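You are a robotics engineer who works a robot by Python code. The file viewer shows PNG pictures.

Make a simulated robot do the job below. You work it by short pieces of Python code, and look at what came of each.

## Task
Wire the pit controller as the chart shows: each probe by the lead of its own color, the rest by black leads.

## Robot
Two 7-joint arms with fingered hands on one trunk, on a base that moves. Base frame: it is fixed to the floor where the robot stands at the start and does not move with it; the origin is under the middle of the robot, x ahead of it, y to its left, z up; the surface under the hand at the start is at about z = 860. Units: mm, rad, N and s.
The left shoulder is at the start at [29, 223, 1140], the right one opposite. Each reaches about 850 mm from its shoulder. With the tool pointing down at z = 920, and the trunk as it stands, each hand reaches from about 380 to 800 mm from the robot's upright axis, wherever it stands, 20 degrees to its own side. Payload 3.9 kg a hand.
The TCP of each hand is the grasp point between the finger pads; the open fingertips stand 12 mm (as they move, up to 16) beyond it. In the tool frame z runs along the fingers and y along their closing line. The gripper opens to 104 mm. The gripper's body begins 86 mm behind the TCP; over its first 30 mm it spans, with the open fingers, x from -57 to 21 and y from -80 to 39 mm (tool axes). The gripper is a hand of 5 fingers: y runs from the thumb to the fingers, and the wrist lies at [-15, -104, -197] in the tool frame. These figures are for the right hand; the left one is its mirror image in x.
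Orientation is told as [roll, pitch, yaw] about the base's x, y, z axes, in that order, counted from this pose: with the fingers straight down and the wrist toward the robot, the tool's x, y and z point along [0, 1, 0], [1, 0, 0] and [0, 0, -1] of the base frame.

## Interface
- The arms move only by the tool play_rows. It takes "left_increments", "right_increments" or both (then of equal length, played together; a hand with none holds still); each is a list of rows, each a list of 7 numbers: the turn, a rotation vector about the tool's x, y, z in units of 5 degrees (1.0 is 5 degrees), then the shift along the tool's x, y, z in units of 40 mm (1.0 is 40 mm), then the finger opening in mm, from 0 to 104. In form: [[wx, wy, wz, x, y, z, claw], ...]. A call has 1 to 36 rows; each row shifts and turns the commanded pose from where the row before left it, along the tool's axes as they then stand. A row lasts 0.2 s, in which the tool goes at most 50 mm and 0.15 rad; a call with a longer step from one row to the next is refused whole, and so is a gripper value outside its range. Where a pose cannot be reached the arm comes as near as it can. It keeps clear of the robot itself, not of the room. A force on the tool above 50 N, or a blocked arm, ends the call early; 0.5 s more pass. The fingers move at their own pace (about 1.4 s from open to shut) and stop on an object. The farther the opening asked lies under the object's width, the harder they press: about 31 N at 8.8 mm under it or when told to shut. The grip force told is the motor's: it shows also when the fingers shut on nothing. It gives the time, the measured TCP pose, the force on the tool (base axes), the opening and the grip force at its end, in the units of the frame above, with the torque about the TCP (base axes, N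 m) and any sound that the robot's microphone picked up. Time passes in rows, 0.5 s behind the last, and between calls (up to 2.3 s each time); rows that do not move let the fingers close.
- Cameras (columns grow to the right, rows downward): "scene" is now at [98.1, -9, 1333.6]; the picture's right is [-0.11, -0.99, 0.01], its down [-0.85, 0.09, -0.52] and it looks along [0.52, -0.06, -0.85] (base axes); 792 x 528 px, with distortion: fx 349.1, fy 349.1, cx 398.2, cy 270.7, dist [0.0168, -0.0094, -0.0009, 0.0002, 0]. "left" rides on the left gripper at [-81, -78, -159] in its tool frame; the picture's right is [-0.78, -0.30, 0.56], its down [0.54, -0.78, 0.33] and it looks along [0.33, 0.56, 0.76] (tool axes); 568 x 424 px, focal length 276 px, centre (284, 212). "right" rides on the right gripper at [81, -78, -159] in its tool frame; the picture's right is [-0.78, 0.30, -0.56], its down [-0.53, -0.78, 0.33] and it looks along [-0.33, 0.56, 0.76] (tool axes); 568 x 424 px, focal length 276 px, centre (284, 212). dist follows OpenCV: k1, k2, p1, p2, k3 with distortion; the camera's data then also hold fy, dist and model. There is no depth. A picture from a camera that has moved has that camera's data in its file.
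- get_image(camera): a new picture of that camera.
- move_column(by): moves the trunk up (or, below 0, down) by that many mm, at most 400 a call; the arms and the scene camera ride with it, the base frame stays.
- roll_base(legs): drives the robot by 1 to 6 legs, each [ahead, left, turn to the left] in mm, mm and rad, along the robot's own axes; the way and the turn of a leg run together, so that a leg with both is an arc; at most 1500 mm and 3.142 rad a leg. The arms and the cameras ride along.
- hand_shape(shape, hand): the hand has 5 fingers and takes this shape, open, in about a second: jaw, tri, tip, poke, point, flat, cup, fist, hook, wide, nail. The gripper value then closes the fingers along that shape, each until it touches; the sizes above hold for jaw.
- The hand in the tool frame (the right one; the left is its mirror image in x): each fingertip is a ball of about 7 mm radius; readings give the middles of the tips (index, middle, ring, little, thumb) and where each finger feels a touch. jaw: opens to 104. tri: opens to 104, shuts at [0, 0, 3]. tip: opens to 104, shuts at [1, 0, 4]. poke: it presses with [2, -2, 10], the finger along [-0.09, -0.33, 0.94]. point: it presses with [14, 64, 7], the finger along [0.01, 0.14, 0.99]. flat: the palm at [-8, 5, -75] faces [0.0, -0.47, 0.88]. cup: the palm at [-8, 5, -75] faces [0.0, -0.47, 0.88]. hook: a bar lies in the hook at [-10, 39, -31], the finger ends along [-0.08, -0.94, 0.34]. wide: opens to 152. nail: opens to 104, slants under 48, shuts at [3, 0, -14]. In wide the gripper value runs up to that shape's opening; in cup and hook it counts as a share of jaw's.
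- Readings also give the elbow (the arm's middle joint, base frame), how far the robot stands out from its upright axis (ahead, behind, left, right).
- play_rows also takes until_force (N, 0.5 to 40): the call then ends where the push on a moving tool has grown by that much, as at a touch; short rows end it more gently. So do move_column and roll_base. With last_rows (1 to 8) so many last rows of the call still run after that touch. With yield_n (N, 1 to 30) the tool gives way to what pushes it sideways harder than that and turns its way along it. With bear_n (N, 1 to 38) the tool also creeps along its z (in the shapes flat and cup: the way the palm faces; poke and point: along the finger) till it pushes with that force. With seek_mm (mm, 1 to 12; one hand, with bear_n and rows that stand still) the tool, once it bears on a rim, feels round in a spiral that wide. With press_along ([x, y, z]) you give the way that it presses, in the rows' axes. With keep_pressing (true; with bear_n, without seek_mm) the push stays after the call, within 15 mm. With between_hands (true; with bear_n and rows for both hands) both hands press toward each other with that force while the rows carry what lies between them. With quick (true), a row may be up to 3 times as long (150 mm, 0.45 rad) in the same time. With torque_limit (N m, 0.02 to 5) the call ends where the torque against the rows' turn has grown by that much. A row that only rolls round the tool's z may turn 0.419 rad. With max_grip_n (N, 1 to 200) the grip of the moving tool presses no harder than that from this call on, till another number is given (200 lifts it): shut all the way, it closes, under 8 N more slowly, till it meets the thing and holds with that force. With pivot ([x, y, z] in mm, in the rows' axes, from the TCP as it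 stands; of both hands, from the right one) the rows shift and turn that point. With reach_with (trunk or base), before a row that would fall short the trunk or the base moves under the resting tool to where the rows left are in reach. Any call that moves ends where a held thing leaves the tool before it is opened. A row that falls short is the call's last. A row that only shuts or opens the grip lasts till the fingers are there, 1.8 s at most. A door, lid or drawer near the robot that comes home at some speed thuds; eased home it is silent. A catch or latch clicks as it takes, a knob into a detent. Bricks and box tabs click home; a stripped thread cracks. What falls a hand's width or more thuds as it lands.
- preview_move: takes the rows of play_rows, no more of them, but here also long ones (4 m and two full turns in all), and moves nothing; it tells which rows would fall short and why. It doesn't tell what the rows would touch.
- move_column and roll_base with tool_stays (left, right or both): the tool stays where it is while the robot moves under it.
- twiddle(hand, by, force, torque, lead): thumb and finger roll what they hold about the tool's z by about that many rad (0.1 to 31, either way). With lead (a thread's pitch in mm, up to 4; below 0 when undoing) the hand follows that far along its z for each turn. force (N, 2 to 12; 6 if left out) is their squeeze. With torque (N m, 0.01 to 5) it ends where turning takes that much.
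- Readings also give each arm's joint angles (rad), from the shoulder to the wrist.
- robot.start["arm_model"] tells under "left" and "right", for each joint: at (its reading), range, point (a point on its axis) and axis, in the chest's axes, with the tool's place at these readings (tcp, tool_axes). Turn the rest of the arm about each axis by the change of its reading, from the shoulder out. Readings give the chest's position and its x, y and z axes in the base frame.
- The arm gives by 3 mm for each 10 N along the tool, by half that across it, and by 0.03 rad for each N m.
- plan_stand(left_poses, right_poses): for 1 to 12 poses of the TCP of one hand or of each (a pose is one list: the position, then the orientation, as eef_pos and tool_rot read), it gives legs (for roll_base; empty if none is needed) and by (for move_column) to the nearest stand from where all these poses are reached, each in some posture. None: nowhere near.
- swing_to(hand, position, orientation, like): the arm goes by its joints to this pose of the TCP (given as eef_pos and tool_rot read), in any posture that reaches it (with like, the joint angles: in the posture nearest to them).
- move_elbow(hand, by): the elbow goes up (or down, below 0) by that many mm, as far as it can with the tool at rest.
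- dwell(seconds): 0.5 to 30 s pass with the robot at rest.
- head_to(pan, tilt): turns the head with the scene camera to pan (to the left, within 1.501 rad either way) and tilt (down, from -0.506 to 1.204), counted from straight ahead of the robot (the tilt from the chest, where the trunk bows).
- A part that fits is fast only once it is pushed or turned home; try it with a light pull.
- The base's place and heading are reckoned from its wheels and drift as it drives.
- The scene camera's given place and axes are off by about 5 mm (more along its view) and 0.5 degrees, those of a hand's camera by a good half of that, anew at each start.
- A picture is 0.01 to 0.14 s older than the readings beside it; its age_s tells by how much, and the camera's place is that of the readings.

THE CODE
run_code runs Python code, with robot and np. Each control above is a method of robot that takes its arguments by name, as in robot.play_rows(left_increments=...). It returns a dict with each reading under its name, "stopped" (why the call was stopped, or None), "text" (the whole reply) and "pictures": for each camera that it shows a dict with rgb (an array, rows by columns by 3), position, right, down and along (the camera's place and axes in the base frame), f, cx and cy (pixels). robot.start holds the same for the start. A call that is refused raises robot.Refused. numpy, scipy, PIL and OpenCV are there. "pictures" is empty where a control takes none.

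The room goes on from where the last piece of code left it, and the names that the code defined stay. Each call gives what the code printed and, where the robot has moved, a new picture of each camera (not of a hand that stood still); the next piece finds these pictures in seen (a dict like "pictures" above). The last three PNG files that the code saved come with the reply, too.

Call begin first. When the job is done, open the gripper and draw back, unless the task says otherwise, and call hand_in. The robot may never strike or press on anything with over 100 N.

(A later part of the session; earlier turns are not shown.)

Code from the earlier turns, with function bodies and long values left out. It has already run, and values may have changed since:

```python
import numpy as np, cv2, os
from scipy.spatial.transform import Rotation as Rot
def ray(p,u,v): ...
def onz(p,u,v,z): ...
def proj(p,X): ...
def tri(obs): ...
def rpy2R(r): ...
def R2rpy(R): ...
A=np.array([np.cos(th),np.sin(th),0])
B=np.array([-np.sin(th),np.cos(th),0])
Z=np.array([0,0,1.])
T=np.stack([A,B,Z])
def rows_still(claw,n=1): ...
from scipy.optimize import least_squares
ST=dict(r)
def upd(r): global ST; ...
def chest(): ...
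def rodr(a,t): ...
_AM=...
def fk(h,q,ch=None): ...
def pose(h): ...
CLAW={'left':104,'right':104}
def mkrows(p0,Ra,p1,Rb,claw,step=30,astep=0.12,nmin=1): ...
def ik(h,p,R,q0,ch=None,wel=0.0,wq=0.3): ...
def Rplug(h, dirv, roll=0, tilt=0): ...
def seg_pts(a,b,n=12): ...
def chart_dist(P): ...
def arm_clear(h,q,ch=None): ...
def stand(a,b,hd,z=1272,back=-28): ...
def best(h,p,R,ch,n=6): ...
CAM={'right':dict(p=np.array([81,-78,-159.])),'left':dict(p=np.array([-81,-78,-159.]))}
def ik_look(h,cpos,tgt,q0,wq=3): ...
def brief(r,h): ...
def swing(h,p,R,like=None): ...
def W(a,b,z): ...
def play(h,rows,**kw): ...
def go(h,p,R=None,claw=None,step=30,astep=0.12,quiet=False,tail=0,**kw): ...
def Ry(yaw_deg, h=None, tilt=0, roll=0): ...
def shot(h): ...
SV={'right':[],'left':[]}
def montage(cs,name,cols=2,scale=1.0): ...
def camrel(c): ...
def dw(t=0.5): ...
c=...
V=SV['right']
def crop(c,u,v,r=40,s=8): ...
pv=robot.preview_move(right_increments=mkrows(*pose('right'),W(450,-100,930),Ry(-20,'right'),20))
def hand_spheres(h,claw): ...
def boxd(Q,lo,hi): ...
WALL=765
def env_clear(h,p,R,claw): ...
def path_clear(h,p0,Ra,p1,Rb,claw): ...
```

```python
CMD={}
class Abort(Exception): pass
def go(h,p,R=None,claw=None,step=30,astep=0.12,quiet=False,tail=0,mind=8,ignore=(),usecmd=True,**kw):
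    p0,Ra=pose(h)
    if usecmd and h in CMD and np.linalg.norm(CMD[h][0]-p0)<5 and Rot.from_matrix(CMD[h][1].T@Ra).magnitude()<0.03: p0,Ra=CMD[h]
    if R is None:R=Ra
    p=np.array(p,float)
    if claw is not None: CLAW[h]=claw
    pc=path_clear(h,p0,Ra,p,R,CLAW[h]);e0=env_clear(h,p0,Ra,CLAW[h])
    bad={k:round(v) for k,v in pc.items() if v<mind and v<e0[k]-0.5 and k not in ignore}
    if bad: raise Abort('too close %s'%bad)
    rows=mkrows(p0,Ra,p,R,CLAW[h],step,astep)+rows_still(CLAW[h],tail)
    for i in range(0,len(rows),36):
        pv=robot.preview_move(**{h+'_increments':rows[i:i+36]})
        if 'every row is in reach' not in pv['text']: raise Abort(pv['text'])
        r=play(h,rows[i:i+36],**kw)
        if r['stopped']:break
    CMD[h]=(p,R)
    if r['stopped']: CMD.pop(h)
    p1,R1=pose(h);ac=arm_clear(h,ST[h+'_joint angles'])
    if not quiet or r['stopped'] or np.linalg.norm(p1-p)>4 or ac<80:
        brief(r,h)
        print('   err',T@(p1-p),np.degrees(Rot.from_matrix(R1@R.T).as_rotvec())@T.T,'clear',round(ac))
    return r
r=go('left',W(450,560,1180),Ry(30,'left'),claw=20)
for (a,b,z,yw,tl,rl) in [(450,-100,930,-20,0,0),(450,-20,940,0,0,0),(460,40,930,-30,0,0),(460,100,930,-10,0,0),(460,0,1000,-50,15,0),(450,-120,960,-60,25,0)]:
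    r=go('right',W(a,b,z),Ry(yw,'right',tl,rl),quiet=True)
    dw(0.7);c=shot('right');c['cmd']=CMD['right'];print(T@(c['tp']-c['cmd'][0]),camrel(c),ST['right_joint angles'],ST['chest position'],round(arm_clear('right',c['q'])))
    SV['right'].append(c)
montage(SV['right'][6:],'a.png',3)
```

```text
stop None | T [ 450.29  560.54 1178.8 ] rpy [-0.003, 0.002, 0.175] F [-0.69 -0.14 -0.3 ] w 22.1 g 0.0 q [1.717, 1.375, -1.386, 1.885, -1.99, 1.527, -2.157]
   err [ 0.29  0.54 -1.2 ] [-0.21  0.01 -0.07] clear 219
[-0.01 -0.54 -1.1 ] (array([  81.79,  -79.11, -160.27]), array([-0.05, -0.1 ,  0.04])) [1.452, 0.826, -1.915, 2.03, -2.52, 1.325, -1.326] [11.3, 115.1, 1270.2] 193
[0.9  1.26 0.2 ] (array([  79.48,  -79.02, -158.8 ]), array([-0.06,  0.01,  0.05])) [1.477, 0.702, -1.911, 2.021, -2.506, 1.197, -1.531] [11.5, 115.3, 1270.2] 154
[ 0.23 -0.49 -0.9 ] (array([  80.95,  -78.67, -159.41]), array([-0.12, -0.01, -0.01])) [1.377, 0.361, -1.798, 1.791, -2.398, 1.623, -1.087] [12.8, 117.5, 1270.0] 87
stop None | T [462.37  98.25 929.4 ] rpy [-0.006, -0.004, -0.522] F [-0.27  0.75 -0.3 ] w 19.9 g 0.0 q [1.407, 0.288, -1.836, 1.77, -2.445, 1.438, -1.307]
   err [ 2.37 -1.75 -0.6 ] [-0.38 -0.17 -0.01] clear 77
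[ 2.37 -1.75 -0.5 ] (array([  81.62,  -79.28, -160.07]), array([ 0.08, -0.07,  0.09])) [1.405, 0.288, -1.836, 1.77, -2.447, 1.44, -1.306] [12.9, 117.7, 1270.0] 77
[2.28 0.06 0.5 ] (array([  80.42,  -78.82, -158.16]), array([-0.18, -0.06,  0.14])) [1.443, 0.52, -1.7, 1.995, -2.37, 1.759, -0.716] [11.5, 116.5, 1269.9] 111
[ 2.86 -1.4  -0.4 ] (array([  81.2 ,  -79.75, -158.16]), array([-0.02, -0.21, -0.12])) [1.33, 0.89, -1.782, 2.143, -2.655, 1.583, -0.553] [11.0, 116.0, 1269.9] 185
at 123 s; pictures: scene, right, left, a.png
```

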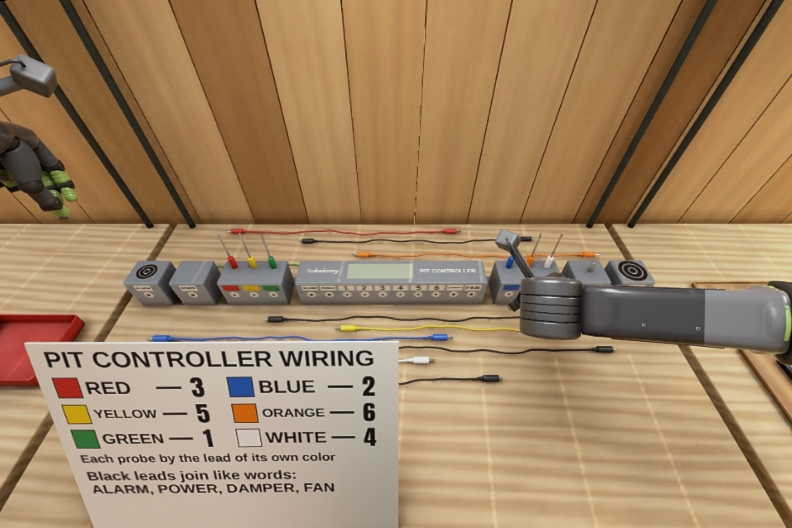

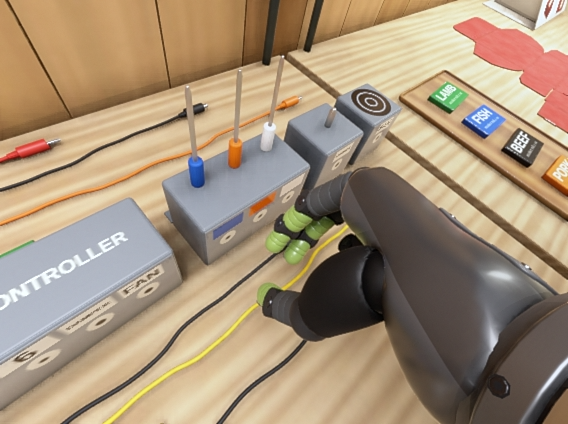

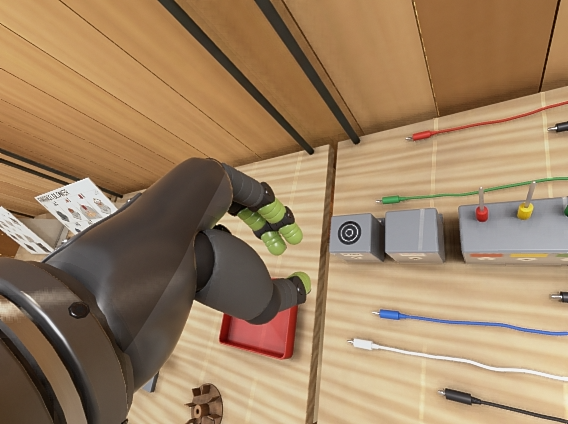

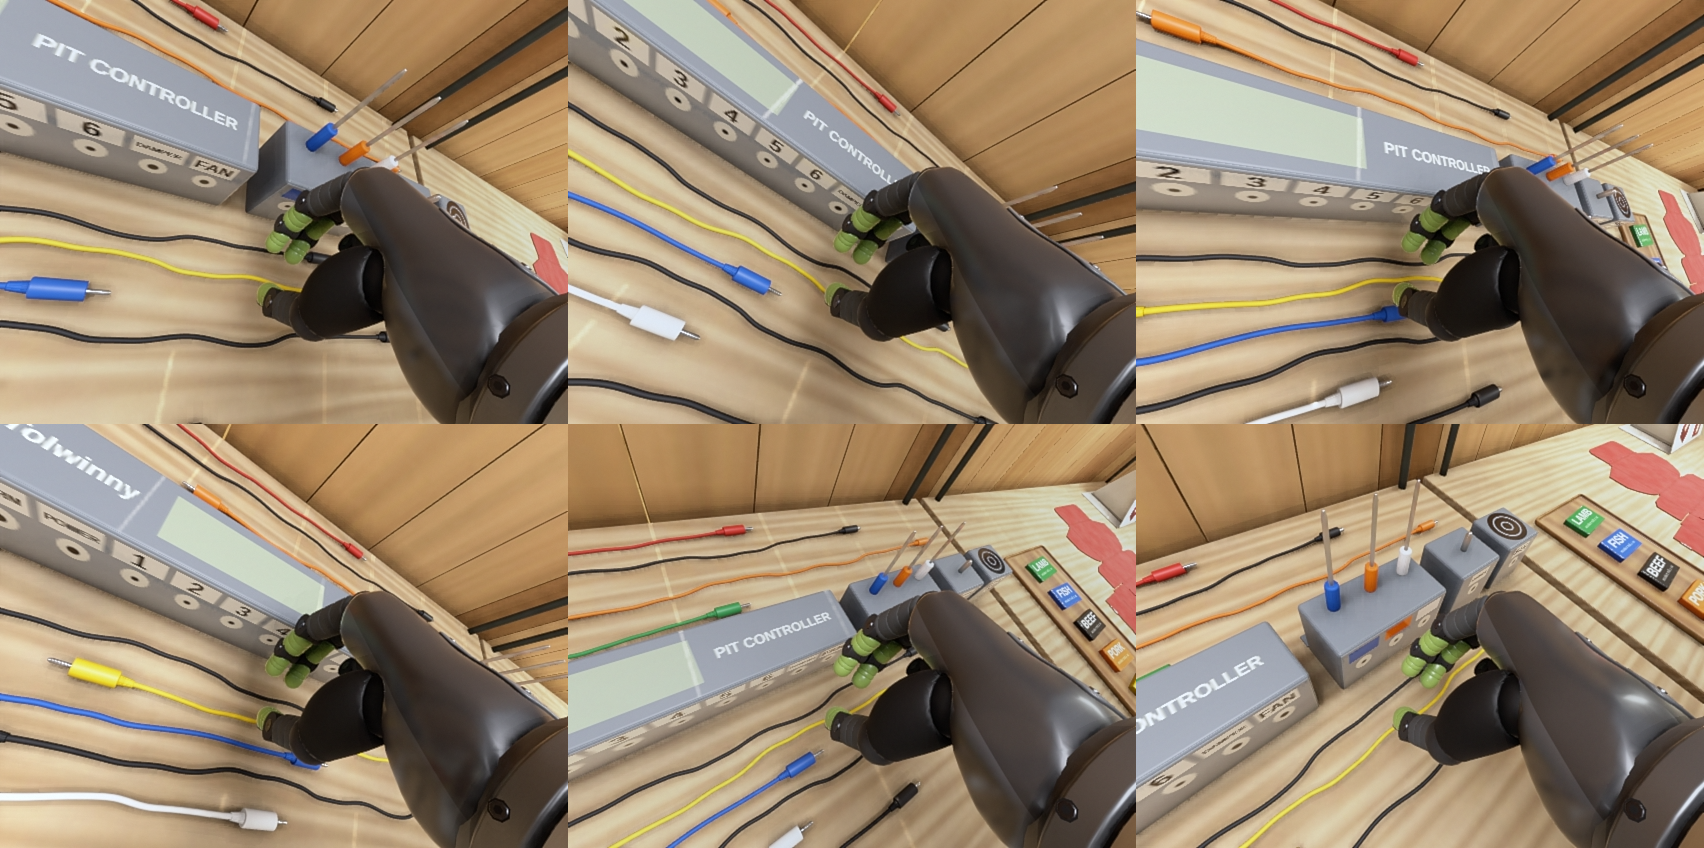

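```python
def pred_arm(h,p0,Ra,p1,Rb,n=5):
    q=np.array(ST[h+'_joint angles']);rv=Rot.from_matrix(Ra.T@Rb).as_rotvec();m=1e9
    for t in np.linspace(0,1,n+1)[1:]:
        q,e=ik(h,p0+(p1-p0)*t,Ra@Rot.from_rotvec(rv*t).as_matrix(),q,wq=2)
        m=min(m,arm_clear(h,q))
    return m,q,e
_go=go
def go(h,p,R=None,minarm=72,**kw):
    p0,Ra=pose(h)
    if np.linalg.norm(np.array(p)-p0)>15 or (R is not None and Rot.from_matrix(Ra.T@R).magnitude()>0.1):
        m,q,e=pred_arm(h,p0,Ra,np.array(p,float),Ra if R is None else R)
        if m<minarm and m<arm_clear(h,ST[h+'_joint angles'])-1: raise Abort('arm near chart %.0f %s'%(m,q))
    return _go(h,p,R,**kw)
r=go('right',W(430,-280,1100),Ry(-60,'right'))
for (a,b,z,yw,tl,rl) in [(450,600,1060,30,0,0),(450,680,960,10,0,0),(450,600,940,20,0,0),(450,520,940,20,0,0),(460,440,940,10,0,0)]:
    r=go('left',W(a,b,z),Ry(yw,'left',tl,rl),quiet=True)
    dw(0.7);c=shot('left');c['cmd']=CMD['left'];print(T@(c['tp']-c['cmd'][0]),camrel(c),ST['left_joint angles'],ST['chest position'],round(arm_clear('left',c['q'])))
    SV['left'].append(c)
montage(SV['left'],'a.png',3)
```

```text
stop None | T [ 430.64 -280.36 1101.5 ] rpy [-0.005, -0.001, -1.395] F [ 0.36 -0.4   0.4 ] w 19.9 g 0.0 q [1.7, 1.183, -1.625, 2.023, -2.126, 1.789, -1.342]
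   err [ 0.64 -0.36  1.5 ] [-0.19  0.22 -0.03] clear 360
[ 0.44 -0.8  -0.6 ] (array([ -81.44,  -77.7 , -159.8 ]), array([-0.24,  0.04,  0.04])) [1.499, 1.471, -1.531, 1.859, -2.131, 1.169, -2.107] [10.8, 114.2, 1269.0] 140
[-0.46  0.13  0.2 ] (array([ -81.78,  -78.14, -157.85]), array([-0.16, -0.11, -0.07])) [1.3, 1.491, -1.635, 1.497, -1.772, 0.599, -2.82] [10.9, 114.5, 1269.0] 143
Traceback (most recent call last):
  File "code21", line 17, in <module>
    r=go('left',W(a,b,z),Ry(yw,'left',tl,rl),quiet=True)
  File "code21", line 13, in go
    if m<minarm and m<arm_clear(h,ST[h+'_joint angles'])-1: raise Abort('arm near chart %.0f %s'%(m,q))
                                                            ^^^^^^^^^^^^^^^^^^^^^^^^^^^^^^^^^^^^^^^^^^^
Abort: arm near chart 65 [ 1.26  1.43 -1.64  1.75 -2.27  0.77 -2.11]
at 130 s; pictures: scene, right, left
```

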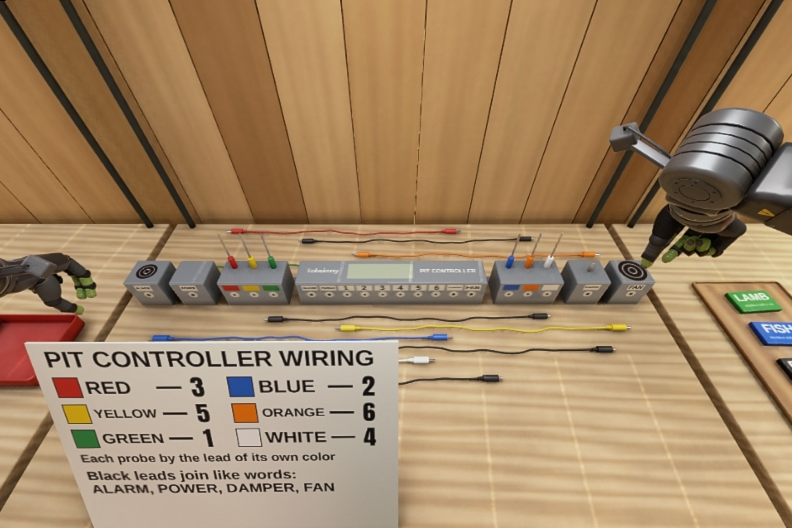

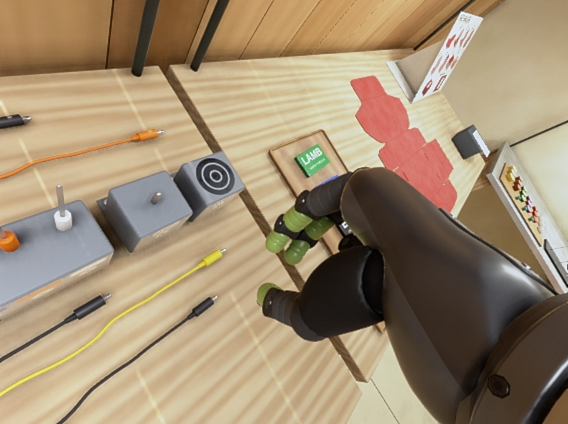

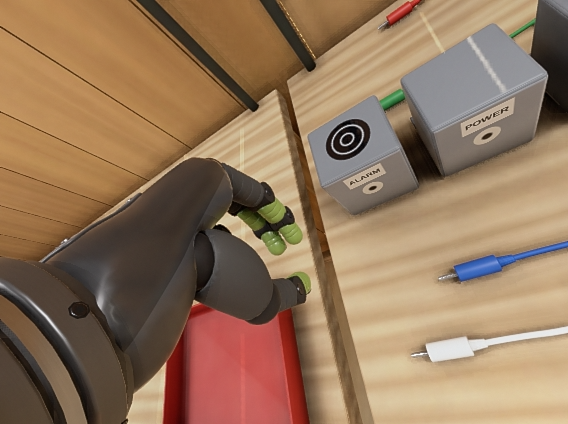

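```python
def elbow(h,by):
    r=upd(robot.move_elbow(hand=h,by=by));brief(r,h);print('  elbow',T@np.array(r[h+'_elbow']),'clear',round(arm_clear(h,r[h+'_joint angles'])));return r
r=go('left',W(455,640,1000),Ry(25,'left'))
elbow('left',130)
for (a,b,z,yw,tl,rl) in [(460,600,970,25,0,0),(460,520,970,20,0,0),(460,440,970,20,0,0),(460,350,970,15,0,0),(460,260,970,20,0,0),(460,170,970,20,0,0)]:
    r=go('left',W(a,b,z),Ry(yw,'left',tl,rl),quiet=True)
    dw(0.7);c=shot('left');c['cmd']=CMD['left'];print(T@(c['tp']-c['cmd'][0]),camrel(c),ST['left_joint angles'],T@np.array(ST['left_elbow']),round(arm_clear('left',c['q'])))
    SV['left'].append(c)
montage(SV['left'][2:],'a.png',3)
```

```text
stop None | T [456.99 639.86 999.2 ] rpy [-0.004, -0.006, 0.095] F [-0.22  0.03  0.9 ] w 22.2 g 0.1 q [1.36, 1.477, -1.567, 1.702, -2.124, 0.895, -2.238]
   err [ 1.99 -0.14 -0.8 ] [-0.06 -0.41  0.34] clear 117
stop None | T [456.35 640.16 999.7 ] rpy [-0.004, -0.004, 0.093] F [ 0.24  0.51 -0.1 ] w 22.2 g 0.0 q [1.997, 1.445, -2.295, 1.696, -2.105, 0.806, -2.173]
  >> ['left hand out of reach, approached as far as the arm can: row 1']
  elbow [  68.78  657.58 1288.3 ] clear 122
[1.9  0.16 0.6 ] (array([ -80.79,  -78.75, -156.44]), array([-0.16, -0.04, -0.01])) [1.873, 1.379, -2.241, 1.759, -2.227, 0.817, -1.97] [  90.05  652.3  1279.3 ] 84
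stop None | T [460.87 520.45 970.7 ] rpy [-0.002, -0.002, 0.004] F [-0.68 -0.78  0.7 ] w 22.2 g 0.0 q [1.82, 1.295, -2.197, 1.918, -2.328, 0.904, -1.81]
   err [0.87 0.45 0.7 ] [-0.07 -0.15  0.13] clear 71
[ 2.23 -0.66  1.  ] (array([ -81.01,  -79.31, -157.64]), array([-0.22,  0.02,  0.03])) [1.82, 1.293, -2.197, 1.915, -2.327, 0.902, -1.812] [ 115.83  644.83 1282.6 ] 72
stop None | T [462.54 440.33 969.8 ] rpy [-0.002, -0.002, 0.006] F [-0.14  0.38  0.3 ] w 22.2 g 0.1 q [1.752, 1.129, -2.136, 2.016, -2.393, 1.061, -1.573]
   err [ 2.54  0.33 -0.2 ] [-0.07 -0.15  0.24] clear 78
[ 2.6   0.46 -0.2 ] (array([ -80.61,  -79.21, -157.54]), array([-0.18,  0.07, -0.06])) [1.754, 1.129, -2.138, 2.016, -2.393, 1.059, -1.574] [ 167.25  622.07 1287.5 ] 78
[3.   0.63 1.1 ] (array([ -81.46,  -78.35, -158.3 ]), array([-0.14, -0.  , -0.03])) [1.695, 0.923, -2.072, 2.058, -2.403, 1.168, -1.449] [ 224.55  584.22 1287.4 ] 84
[2.3 0.3 1.8] (array([ -81.28,  -75.99, -157.41]), array([ 0.04, -0.02, -0.1 ])) [1.625, 0.634, -1.991, 2.0, -2.353, 1.37, -1.218] [ 287.28  511.1  1282.4 ] 91
[2.28 1.06 0.7 ] (array([ -82.08,  -78.58, -158.62]), array([-0.01,  0.05, -0.02])) [1.581, 0.372, -1.925, 1.876, -2.29, 1.475, -1.133] [ 324.7   434.78 1269.7 ] 90
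at 145 s; pictures: scene, left, a.png
```

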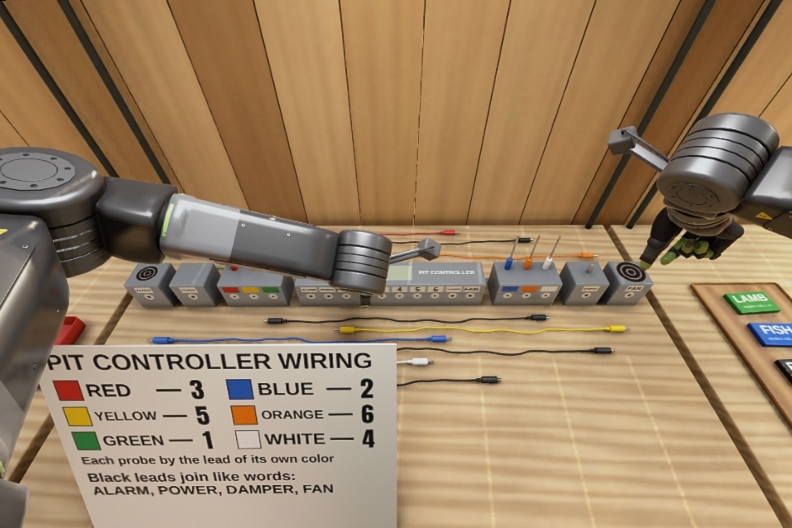

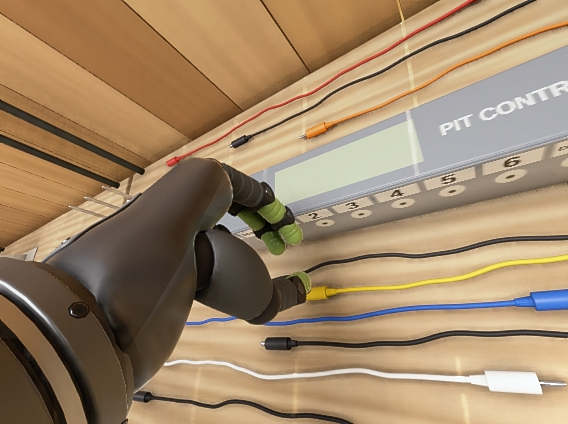

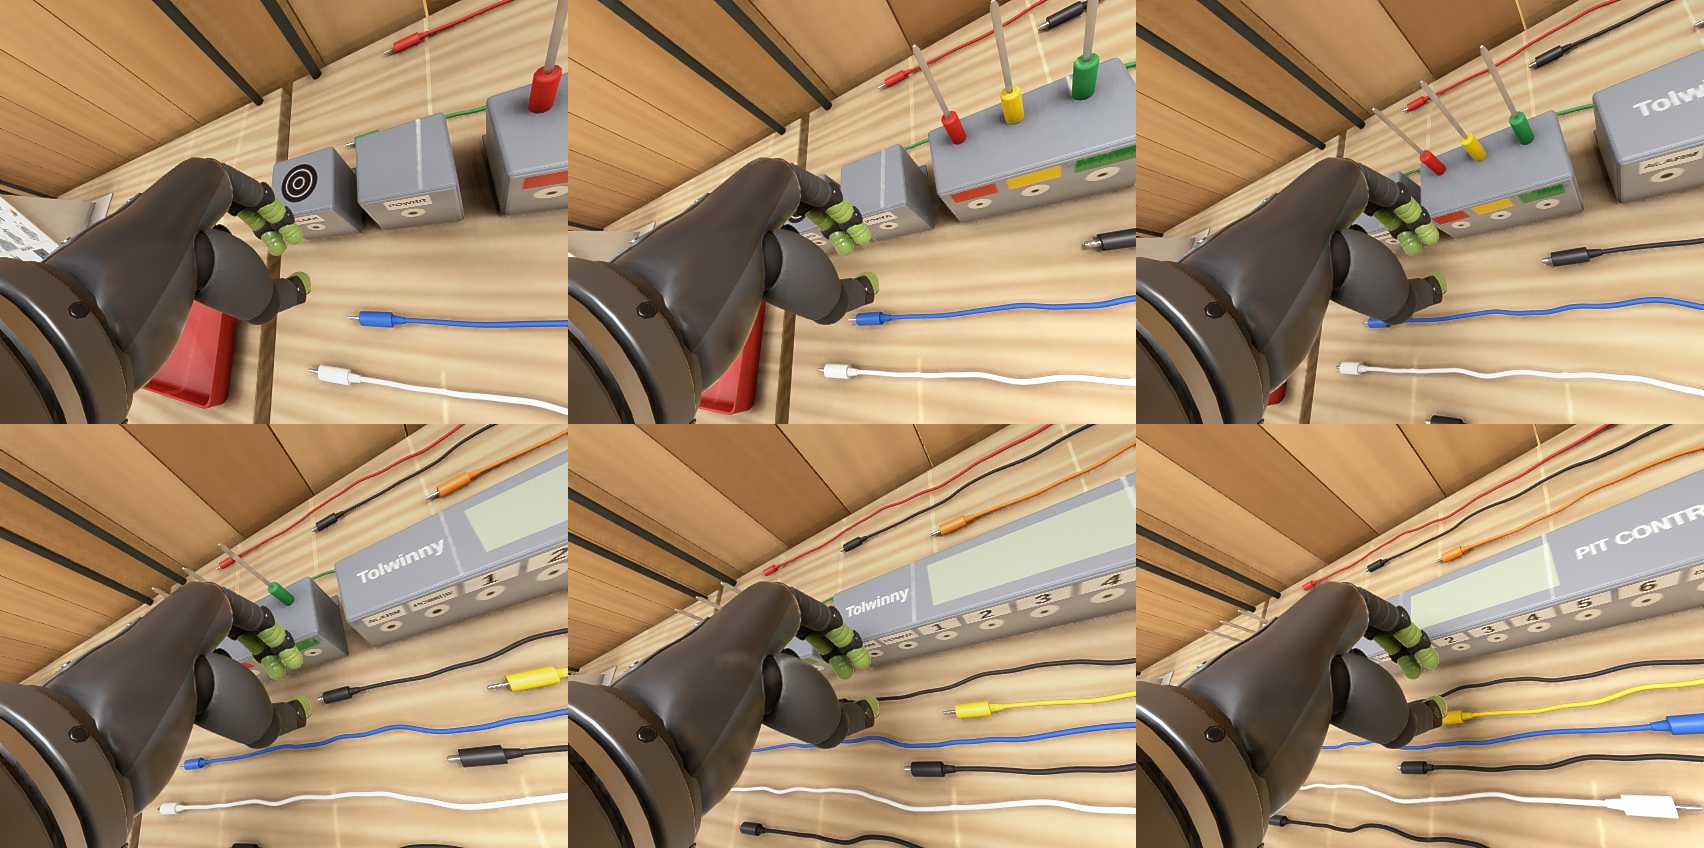

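```python
J0={}
for i,n in enumerate(['cFAN','cDAMPER','c6','c5','c4','c3','c2','c1','cPOWER','cALARM']): J0[n]=np.array([517,-46+38*i,892.])
for n,b in dict(blue=-127,orange=-167,white=-207,DAMPER=-292,FAN=-368,green=375,yellow=415,red=455,POWER=540,ALARM=616).items(): J0[n]=np.array([516,b,895.])
def warp_plane(c,O,e1,e2,hw,hh,s):
    xs=(np.arange(int(2*hw*s)+1)/s-hw);ys=(np.arange(int(2*hh*s)+1)/s-hh)
    X,Y=np.meshgrid(xs,ys);P=O+X[...,None]*e1+Y[...,None]*e2
    uv=proj(c,P.reshape(-1,3)).reshape(X.shape+(2,)).astype(np.float32)
    behind=((P-c['position'])@c['along'])<10;uv[behind]=-10
    return cv2.remap(c['rgb'],uv[...,0],uv[...,1],cv2.INTER_CUBIC,borderMode=cv2.BORDER_CONSTANT)
def face(c,b0,b1,s=3,a=517):
    return warp_plane(c,W(a,(b0+b1)/2,897),-B,-Z,abs(b1-b0)/2,40,s)
montage([face(SV['right'][i],-420,100) for i in (0,1,3,6)]+[face(SV['left'][i],140,660) for i in (1,3,4,5,6)],'a.png',1,0.9)
```

```text
at 145 s; pictures: a.png
```

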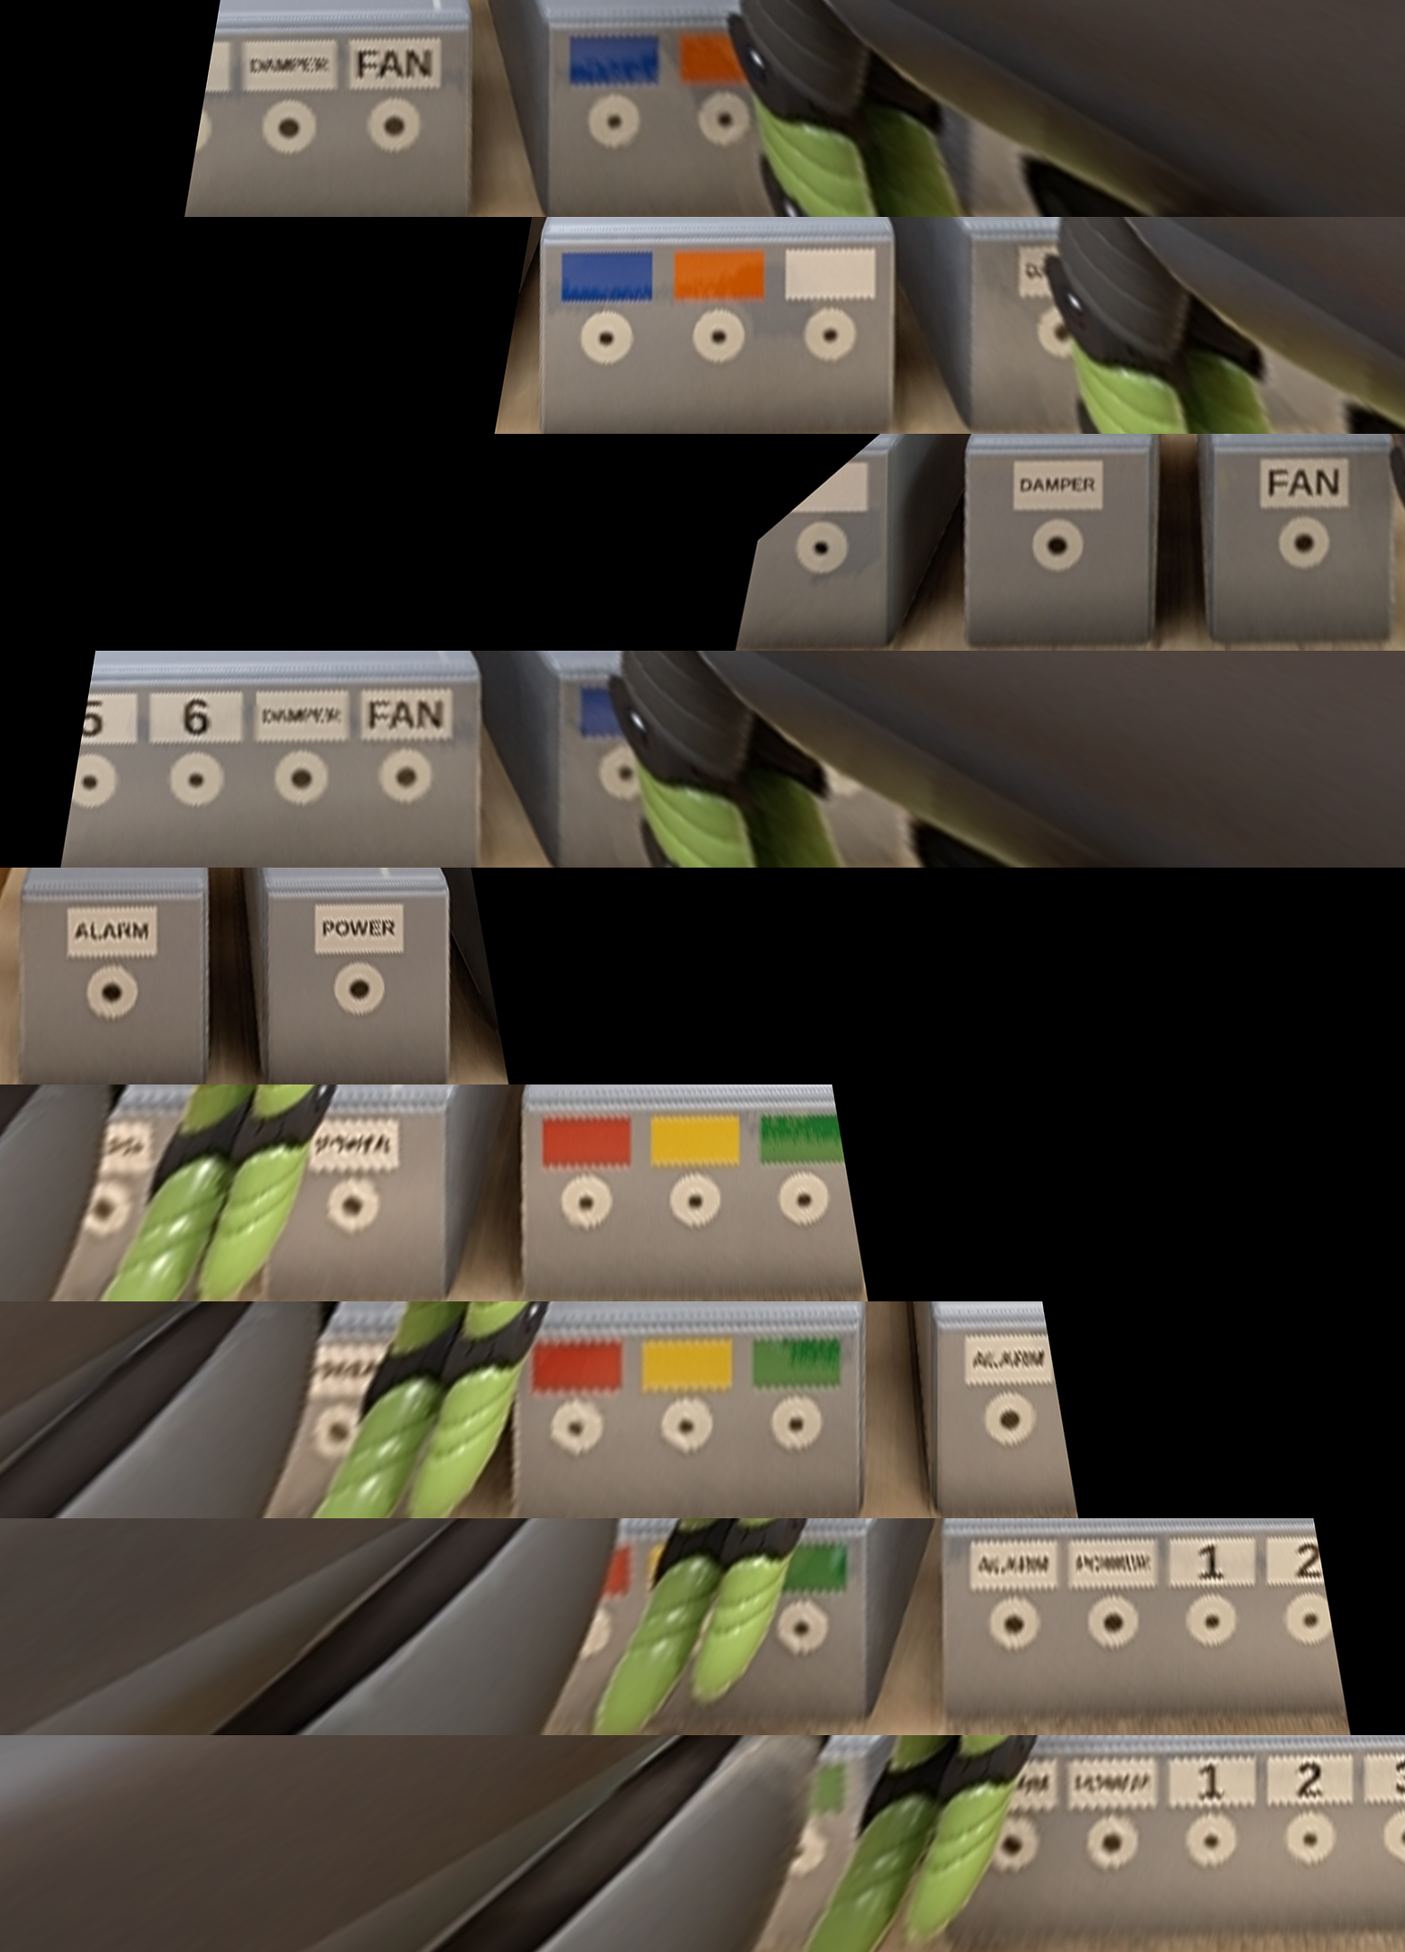

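```python
def is_big(n): return any(k in n for k in ('FAN','DAMPER','POWER','ALARM'))
def ring_tpl(big,s=4):
    xs=np.arange(-11*s,11*s+1)/s;X,Y=np.meshgrid(xs,xs);r=np.hypot(X,Y)
    t=np.where(r<(3.2 if big else 2.2),50,np.where(r<9,195,135)).astype(np.float32)
    return cv2.GaussianBlur(t,(0,0),0.7*s)
def det_jack(c,Xw,big,rad=10,s=4,thr=0.8):
    uv=proj(c,Xw)
    H,Wd=c['rgb'].shape[:2]
    if (Xw-c['position'])@c['along']<30 or not(8<uv[0]<Wd-8 and 8<uv[1]<H-8): return None
    d=(Xw-c['position']);d/=np.linalg.norm(d)
    if d@A<0.25: return None
    im=warp_plane(c,Xw,-B,-Z,11+rad,11+rad,s)[...,0].astype(np.float32)
    m=cv2.matchTemplate(im,ring_tpl(big,s),cv2.TM_CCOEFF_NORMED)
    _,mx,_,(x,y)=cv2.minMaxLoc(m)
    if mx<thr or x in(0,m.shape[1]-1) or y in(0,m.shape[0]-1): return None
    dx=0.5*(m[y,x-1]-m[y,x+1])/(m[y,x-1]-2*m[y,x]+m[y,x+1]);dy=0.5*(m[y-1,x]-m[y+1,x])/(m[y-1,x]-2*m[y,x]+m[y+1,x])
    P=Xw-B*((x+dx)/s-rad)-Z*((y+dy)/s-rad)
    return proj(c,P),mx,P
OBS=[]
for h in SV:
    for i,c in enumerate(SV[h]):
        o=[]
        for n,j in J0.items():
            d=det_jack(c,W(*j),is_big(n))
            if d is not None: OBS.append((h,i,n,d[0]));o.append((n,round(d[1],2),tuple((T@d[2])[1:].round(1))))
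        print(h,i,' '.join('%s %.2f(%.1f,%.1f)'%(a,b,*cc) for a,b,cc in o))
```

```text
right 0 cFAN 0.94(-45.9,890.7) cDAMPER 0.93(-6.9,889.9) blue 0.96(-126.5,894.1) orange 0.93(-167.0,894.6)
right 1 blue 0.95(-124.7,894.0) orange 0.95(-166.0,894.7) white 0.96(-207.0,895.2)
right 2 white 0.93(-203.5,892.4) DAMPER 0.97(-291.6,893.5)
right 3 white 0.95(-204.9,896.3) DAMPER 0.97(-291.8,897.1)
right 4 white 0.95(-205.4,896.3) DAMPER 0.98(-292.1,897.1)
right 5 cFAN 0.97(-48.3,893.9) cDAMPER 0.95(-10.0,893.6) c6 0.89(28.3,893.1) blue 0.97(-129.3,895.8) orange 0.88(-169.8,896.1)
right 6 cFAN 0.94(-50.3,890.6) cDAMPER 0.94(-11.5,889.9) c6 0.93(27.5,889.4)
right 7 cDAMPER 0.96(-14.5,892.8) c6 0.95(23.6,892.4) c5 0.95(62.1,892.0) c4 0.95(100.7,891.6) c3 0.92(139.5,891.2) c2 0.93(178.6,890.7)
right 8 c4 0.89(96.7,885.1) c3 0.88(136.5,883.9) c2 0.88(176.9,882.9)
right 9 c2 0.92(172.3,887.5) c1 0.90(211.9,887.0) cPOWER 0.90(251.7,886.6)
right 10 c6 0.88(25.5,884.3) c5 0.85(64.4,882.6)
right 11 cFAN 0.94(-44.0,890.4) cDAMPER 0.93(-5.5,889.2) c6 0.92(33.4,888.2) blue 0.96(-123.6,895.4) orange 0.94(-163.6,896.7) white 0.94(-203.1,897.8) DAMPER 0.91(-285.7,900.2)
left 0 ALARM 0.88(620.7,892.3)
left 1 ALARM 0.97(618.4,892.7)
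left 2 ALARM 0.94(621.7,888.4)
left 3 
left 4 cALARM 0.96(286.1,893.5) yellow 0.92(405.2,893.6) red 0.92(445.6,892.9)
left 5 c1 0.96(211.2,899.2)
left 6 c4 0.96(102.4,900.5) c3 0.95(138.5,899.7) c2 0.96(174.9,898.9) c1 0.95(211.4,898.1) cPOWER 0.96(248.2,897.4)
left 7 c6 0.96(26.9,899.8) c5 0.95(63.3,899.1) c4 0.96(99.8,898.6) c3 0.95(136.4,897.9) c2 0.95(173.3,897.3)
at 145 s; pictures: none, as the robot has not moved
```

```python
for i,n in enumerate(['cFAN','cDAMPER','c6','c5','c4','c3','c2','c1','cPOWER','cALARM']): J0[n]=np.array([517,-48+37.5*i,893.])
for n,b in dict(blue=-127,orange=-167,white=-207,DAMPER=-292,FAN=-382,green=366,yellow=406,red=446,POWER=528,ALARM=620).items(): J0[n]=np.array([517,b,894.])
def collect(JJ,rad=12,use=lambda c:c):
    O=[]
    for h in SV:
        for i,c in enumerate(SV[h]):
            for n,j in JJ.items():
                d=det_jack(use(c),W(*j),is_big(n),rad=rad,thr=0.87)
                if d is not None: O.append((h,i,n,d[0]))
    return O
OBS=collect(J0);print(len(OBS),{n:sum(o[2]==n for o in OBS) for n in J0})
names=list(J0)
def campose(c,src):
    if src=='cam': return np.array(c['position']),np.stack([c['right'],c['down'],c['along']],1)
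    if src=='tcp': p,R=c['tp'],c['tR']
    if src=='fk': p,R,_=fk(c['hand'],c['q'],c['ch'])
    return p+R@CAM[c['hand']]['p'],R@CAM[c['hand']]['R']
def BA(OBS,src,pershot=0,fit_f=False):
    shots=sorted({(o[0],o[1]) for o in OBS});base={s:campose(SV[s[0]][s[1]],src) for s in shots}
    si={s:i for i,s in enumerate(shots)}
    def f(x,ret=False):
        J=x[:60].reshape(20,3);E={'right':x[60:67],'left':x[67:74]};D=x[74:].reshape(-1,6);res=[];P={}
        for s in shots:
            p,R=base[s];e=E[s[0]]
            if pershot: p=p+D[si[s],:3];R=Rot.from_rotvec(D[si[s],3:]/1000).as_matrix()@R
            P[s]=(p+R@e[:3],R@Rot.from_rotvec(e[3:6]/1000).as_matrix())
        for h,i,n,uv in OBS:
            p,R=P[(h,i)];X=R.T@(T.T@J[names.index(n)]-p);F=276.3*(1+E[h][6]/1000*fit_f)
            res+=list(np.array([284,212])+F*X[:2]/X[2]-uv)
        if ret: return np.array(res).reshape(-1,2)
        pri=[E['right']/np.array([30,30,30,60,60,60,100]),E['left']/np.array([30,30,30,60,60,60,100]),0.01*(J-np.array([J0[n] for n in names])).ravel()]
        if pershot: pri.append((D*0.2/np.array([pershot]*3+[1.5*pershot]*3)).ravel())
        return np.concatenate([res]+pri)
    x0=np.r_[np.array([J0[n] for n in names]).ravel(),np.zeros(14),np.zeros(6*len(shots) if pershot else 0)]
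    s=least_squares(f,x0,loss='soft_l1');return s.x,f(s.x,True),shots
for src in ['cam','tcp','fk']:
    for ff in (False,True):
        x,res,shots=BA(OBS,src,0,ff);print(src,ff,np.sqrt((res**2).mean()),x[60:67],x[67:74])
```

```text
76 {'cFAN': 4, 'cDAMPER': 6, 'c6': 7, 'c5': 3, 'c4': 4, 'c3': 5, 'c2': 5, 'c1': 3, 'cPOWER': 3, 'cALARM': 2, 'blue': 4, 'orange': 4, 'white': 5, 'DAMPER': 4, 'FAN': 3, 'green': 3, 'yellow': 2, 'red': 3, 'POWER': 4, 'ALARM': 2}
cam False 0.6342995913541186 [-1.53 -4.11  3.55 -0.73  8.19  1.61  0.  ] [ -2.25  -2.8   -5.23 -14.04   4.84   8.73   0.  ]
cam True 0.6200530977200173 [ -1.65  -4.29   5.56  -1.38   9.68   1.64 -15.08] [ -2.24  -2.43  -4.02 -12.68   3.02   8.52  -8.05]
tcp False 0.5905889590944385 [-1.11 -6.85 -0.72 -7.96 11.69 -2.94  0.  ] [-0.64  4.23 -6.76 11.44 -4.4  -7.42  0.  ]
tcp True 0.5903591172623275 [-1.06 -6.83 -0.95 -7.9  11.27 -2.94  2.14] [-0.59  4.2  -6.72 11.38 -4.39 -7.39 -0.13]
fk False 0.575866804711718 [ 2.65 -6.7   1.05 -1.37 -2.4   1.82  0.  ] [ 0.07  0.93 -6.71  4.4  -9.63 -7.09  0.  ]
fk True 0.5742994975286116 [ 2.74 -6.67  0.77 -1.25 -2.93  1.9   2.26] [  0.47   1.28  -4.36   5.97 -12.35  -7.28 -14.32]
at 145 s; pictures: none, as the robot has not moved
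```

```python
def gen_views(h,tgt,yaws,seed,q0):
    rg=np.random.default_rng(seed);out=[];q=np.array(q0);pp,RR=pose(h)
    for yw in yaws:
        for k in range(200):
            R=Ry(yw,h,rg.uniform(-15,35),rg.uniform(-20,25))
            u=rg.uniform(60,230);v=rg.uniform(70,350)
            if h=='left':u=568-u
            d=CAM[h]['R']@np.array([(u-284)/276.3,(v-212)/276.3,1]);d/=np.linalg.norm(d)
            p=tgt-R@(CAM[h]['p']+d*rg.uniform(190,300))
            pc=path_clear(h,pp,RR,p,R,20)
            if min(pc.values())<25 or (T@p)[2]<930: continue
            q1,e=ik(h,p,R,q,wq=2);m=_AM[h]['rng']
            if e>1 or np.min(np.minimum(q1-m[:,0],m[:,1]-q1))<0.2 or q1[5]<0.5 or arm_clear(h,q1)<100: continue
            out.append((p,R));q=q1;pp,RR=p,R;break
    return out
def run_views(h,vs):
    n0=len(SV[h])
    for p,R in vs:
        try: go(h,p,R,quiet=True)
        except Abort as e: print('skip',e);continue
        dw(0.7);c=shot(h);c['cmd']=CMD.get(h);SV[h].append(c)
    return SV[h][n0:]
r=go('left',W(450,300,1150),Ry(40,'left'))
vs=gen_views('right',W(550,-382,935),[-60,-30,-10,-40,-70,-90,-110,-130,-150,-140,-120,-100,-90,-80],1,ST['right_joint angles'])
print(len(vs))
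cs=run_views('right',vs)
montage(cs,'a.png',5,0.55)
```

```text
stop None | T [ 451.92  301.32 1150.5 ] rpy [-0.005, -0.003, 0.35] F [-0.17  0.47 -0.1 ] w 22.2 g 0.1 q [1.909, 0.712, -1.728, 2.03, -1.913, 1.775, -1.194]
   err [1.92 1.32 0.5 ] [-0.11 -0.32 -0.05] clear 208
14
stop None | T [ 532.69 -510.25  952.2 ] rpy [0.195, 0.387, -1.323] F [ 0.18  0.38 -0.2 ] w 19.9 g 0.1 q [1.335, 0.911, -1.522, 0.431, -1.489, 1.07, -2.567]
   err [ 4.18 -1.26  2.28] [-0.31  0.12 -0.2 ] clear 375
stop None | T [ 487.64 -361.72 1016.9 ] rpy [0.314, -0.008, -1.918] F [ 0.23 -0.34 -0.4 ] w 19.9 g 0.1 q [1.243, 1.159, -1.381, 1.759, -2.419, 1.639, -0.871]
   err [-3.92 -1.93 -1.37] [ 0.11 -0.3   0.19] clear 376
stop None | T [ 468.93 -378.49  994.7 ] rpy [0.089, 0.419, -2.582] F [-0.09 -0.35  1.1 ] w 19.9 g 0.0 q [1.187, 1.136, -1.201, 1.426, -1.929, 1.703, -0.618]
   err [-3.85 -0.64 -2.07] [ 0.08 -0.27 -0.1 ] clear 377
stop None | T [ 457.63 -359.61  928.2 ] rpy [0.268, 0.403, -2.859] F [ 0.44 -0.05 -1.  ] w 19.9 g 0.0 q [1.042, 1.089, -1.244, 1.532, -2.068, 1.621, -0.063]
   err [-3.82 -0.11 -1.83] [-0.1  -0.45  0.03] clear 376
stop None | T [ 471.56 -360.2  1003.1 ] rpy [0.387, 0.384, -2.637] F [-0.61  0.21 -0.8 ] w 19.9 g 0.0 q [1.196, 1.157, -1.278, 1.674, -2.119, 1.693, -0.183]
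   err [-4.34  0.53 -0.69] [0.28 0.01 0.19] clear 376
stop None | T [ 395.08 -396.29  953.  ] rpy [0.58, 0.292, -2.253] F [ 0.23 -0.34  0.2 ] w 19.9 g 0.0 q [0.97, 1.477, -1.405, 2.007, -2.464, 1.306, -0.188]
   err [-4.56 -1.54 -0.28] [ 0.25 -0.35  0.37] clear 376
stop None | T [ 459.98 -347.59  979.  ] rpy [0.223, 0.341, -2.017] F [-0.32  0.31  0.9 ] w 19.9 g 0.1 q [1.155, 1.239, -1.293, 1.695, -2.082, 1.484, -0.89]
   err [-3.54 -1.77 -2.13] [ 0.03 -0.11  0.01] clear 375
stop None | T [ 428.72 -378.15 1003.7 ] rpy [0.124, 0.122, -1.725] F [-1.   0.7 -0.1] w 19.9 g 0.0 q [1.166, 1.33, -1.292, 1.819, -2.225, 1.541, -1.21]
   err [-3.9  -0.34 -2.06] [ 0.17 -0.21  0.21] clear 376
at 178 s; pictures: scene, right, left, a.png
```

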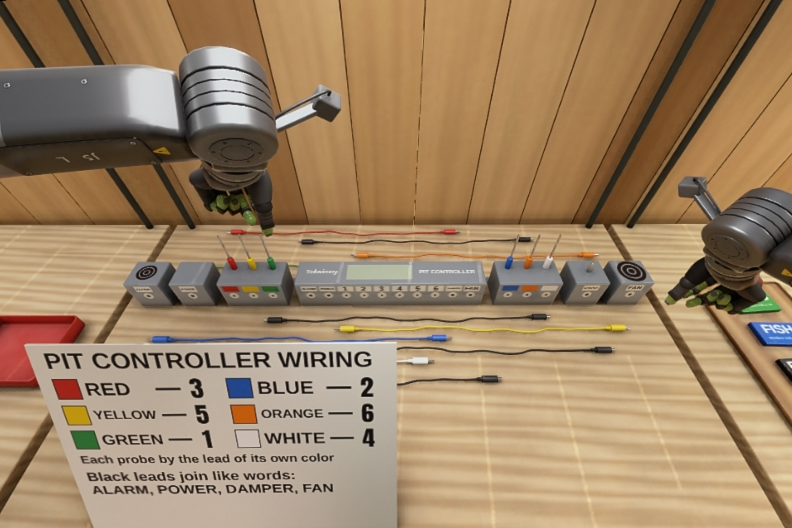

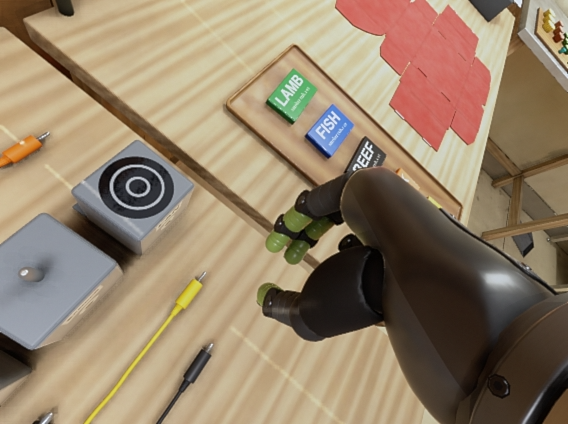

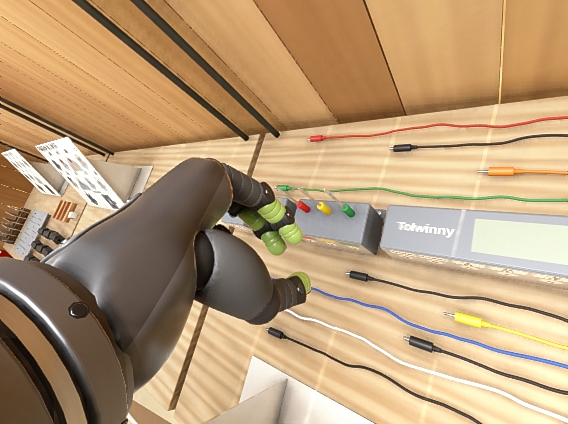

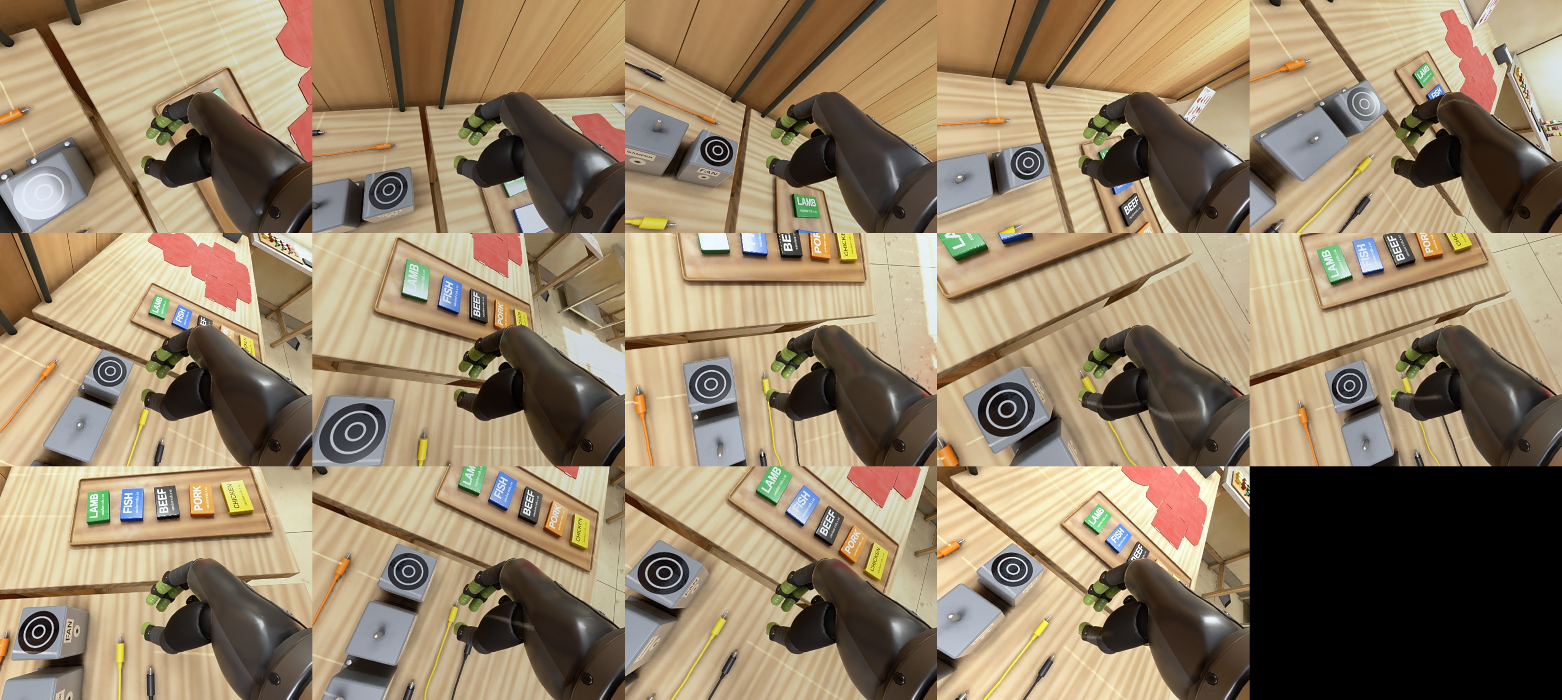

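```python
r=go('right',W(430,-280,1100),Ry(-60,'right'),quiet=True)
r=go('left',W(450,560,1120),Ry(60,'left'),quiet=True)
def gen_views(h,tgt,yaws,seed,q0):
    rg=np.random.default_rng(seed);out=[];q=np.array(q0);pp,RR=pose(h)
    for yw in yaws:
        for k in range(150):
            R=Ry(yw,h,rg.uniform(-15,35),rg.uniform(-20,25))
            u=rg.uniform(60,230);v=rg.uniform(70,350)
            if h=='left':u=568-u
            d=CAM[h]['R']@np.array([(u-284)/276.3,(v-212)/276.3,1]);d/=np.linalg.norm(d)
            p=tgt-R@(CAM[h]['p']+d*rg.uniform(200,320))
            if (T@p)[2]<980: continue
            pc=path_clear(h,pp,RR,p,R,20)
            if min(pc.values())<30: continue
            q1,e=ik(h,p,R,q,wq=2);m=_AM[h]['rng']
            if e>1 or np.min(np.minimum(q1-m[:,0],m[:,1]-q1))<0.2 or q1[5]<0.5 or q1[3]<0.8 or arm_clear(h,q1)<110: continue
            out.append((p,R));q=q1;pp,RR=p,R;break
    return out
vs=gen_views('left',W(550,620,935),[60,30,10,40,70,90,110,130,150,140,120,100,90,80],2,ST['left_joint angles'])
print(len(vs))
cs=run_views('left',vs)
montage(cs,'a.png',5,0.55)
```

```text
14
stop None | T [ 579.83  673.05 1065.6 ] rpy [-0.117, 0.123, 1.212] F [1.14 0.09 0.6 ] w 22.2 g 0.0 q [1.595, 0.881, -1.648, 0.873, -2.049, 1.438, -1.497]
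   err [ 4.42 -2.28 -0.93] [-0.2  -0.02  0.14] clear 159
at 215 s; pictures: scene, right, left, a.png
```

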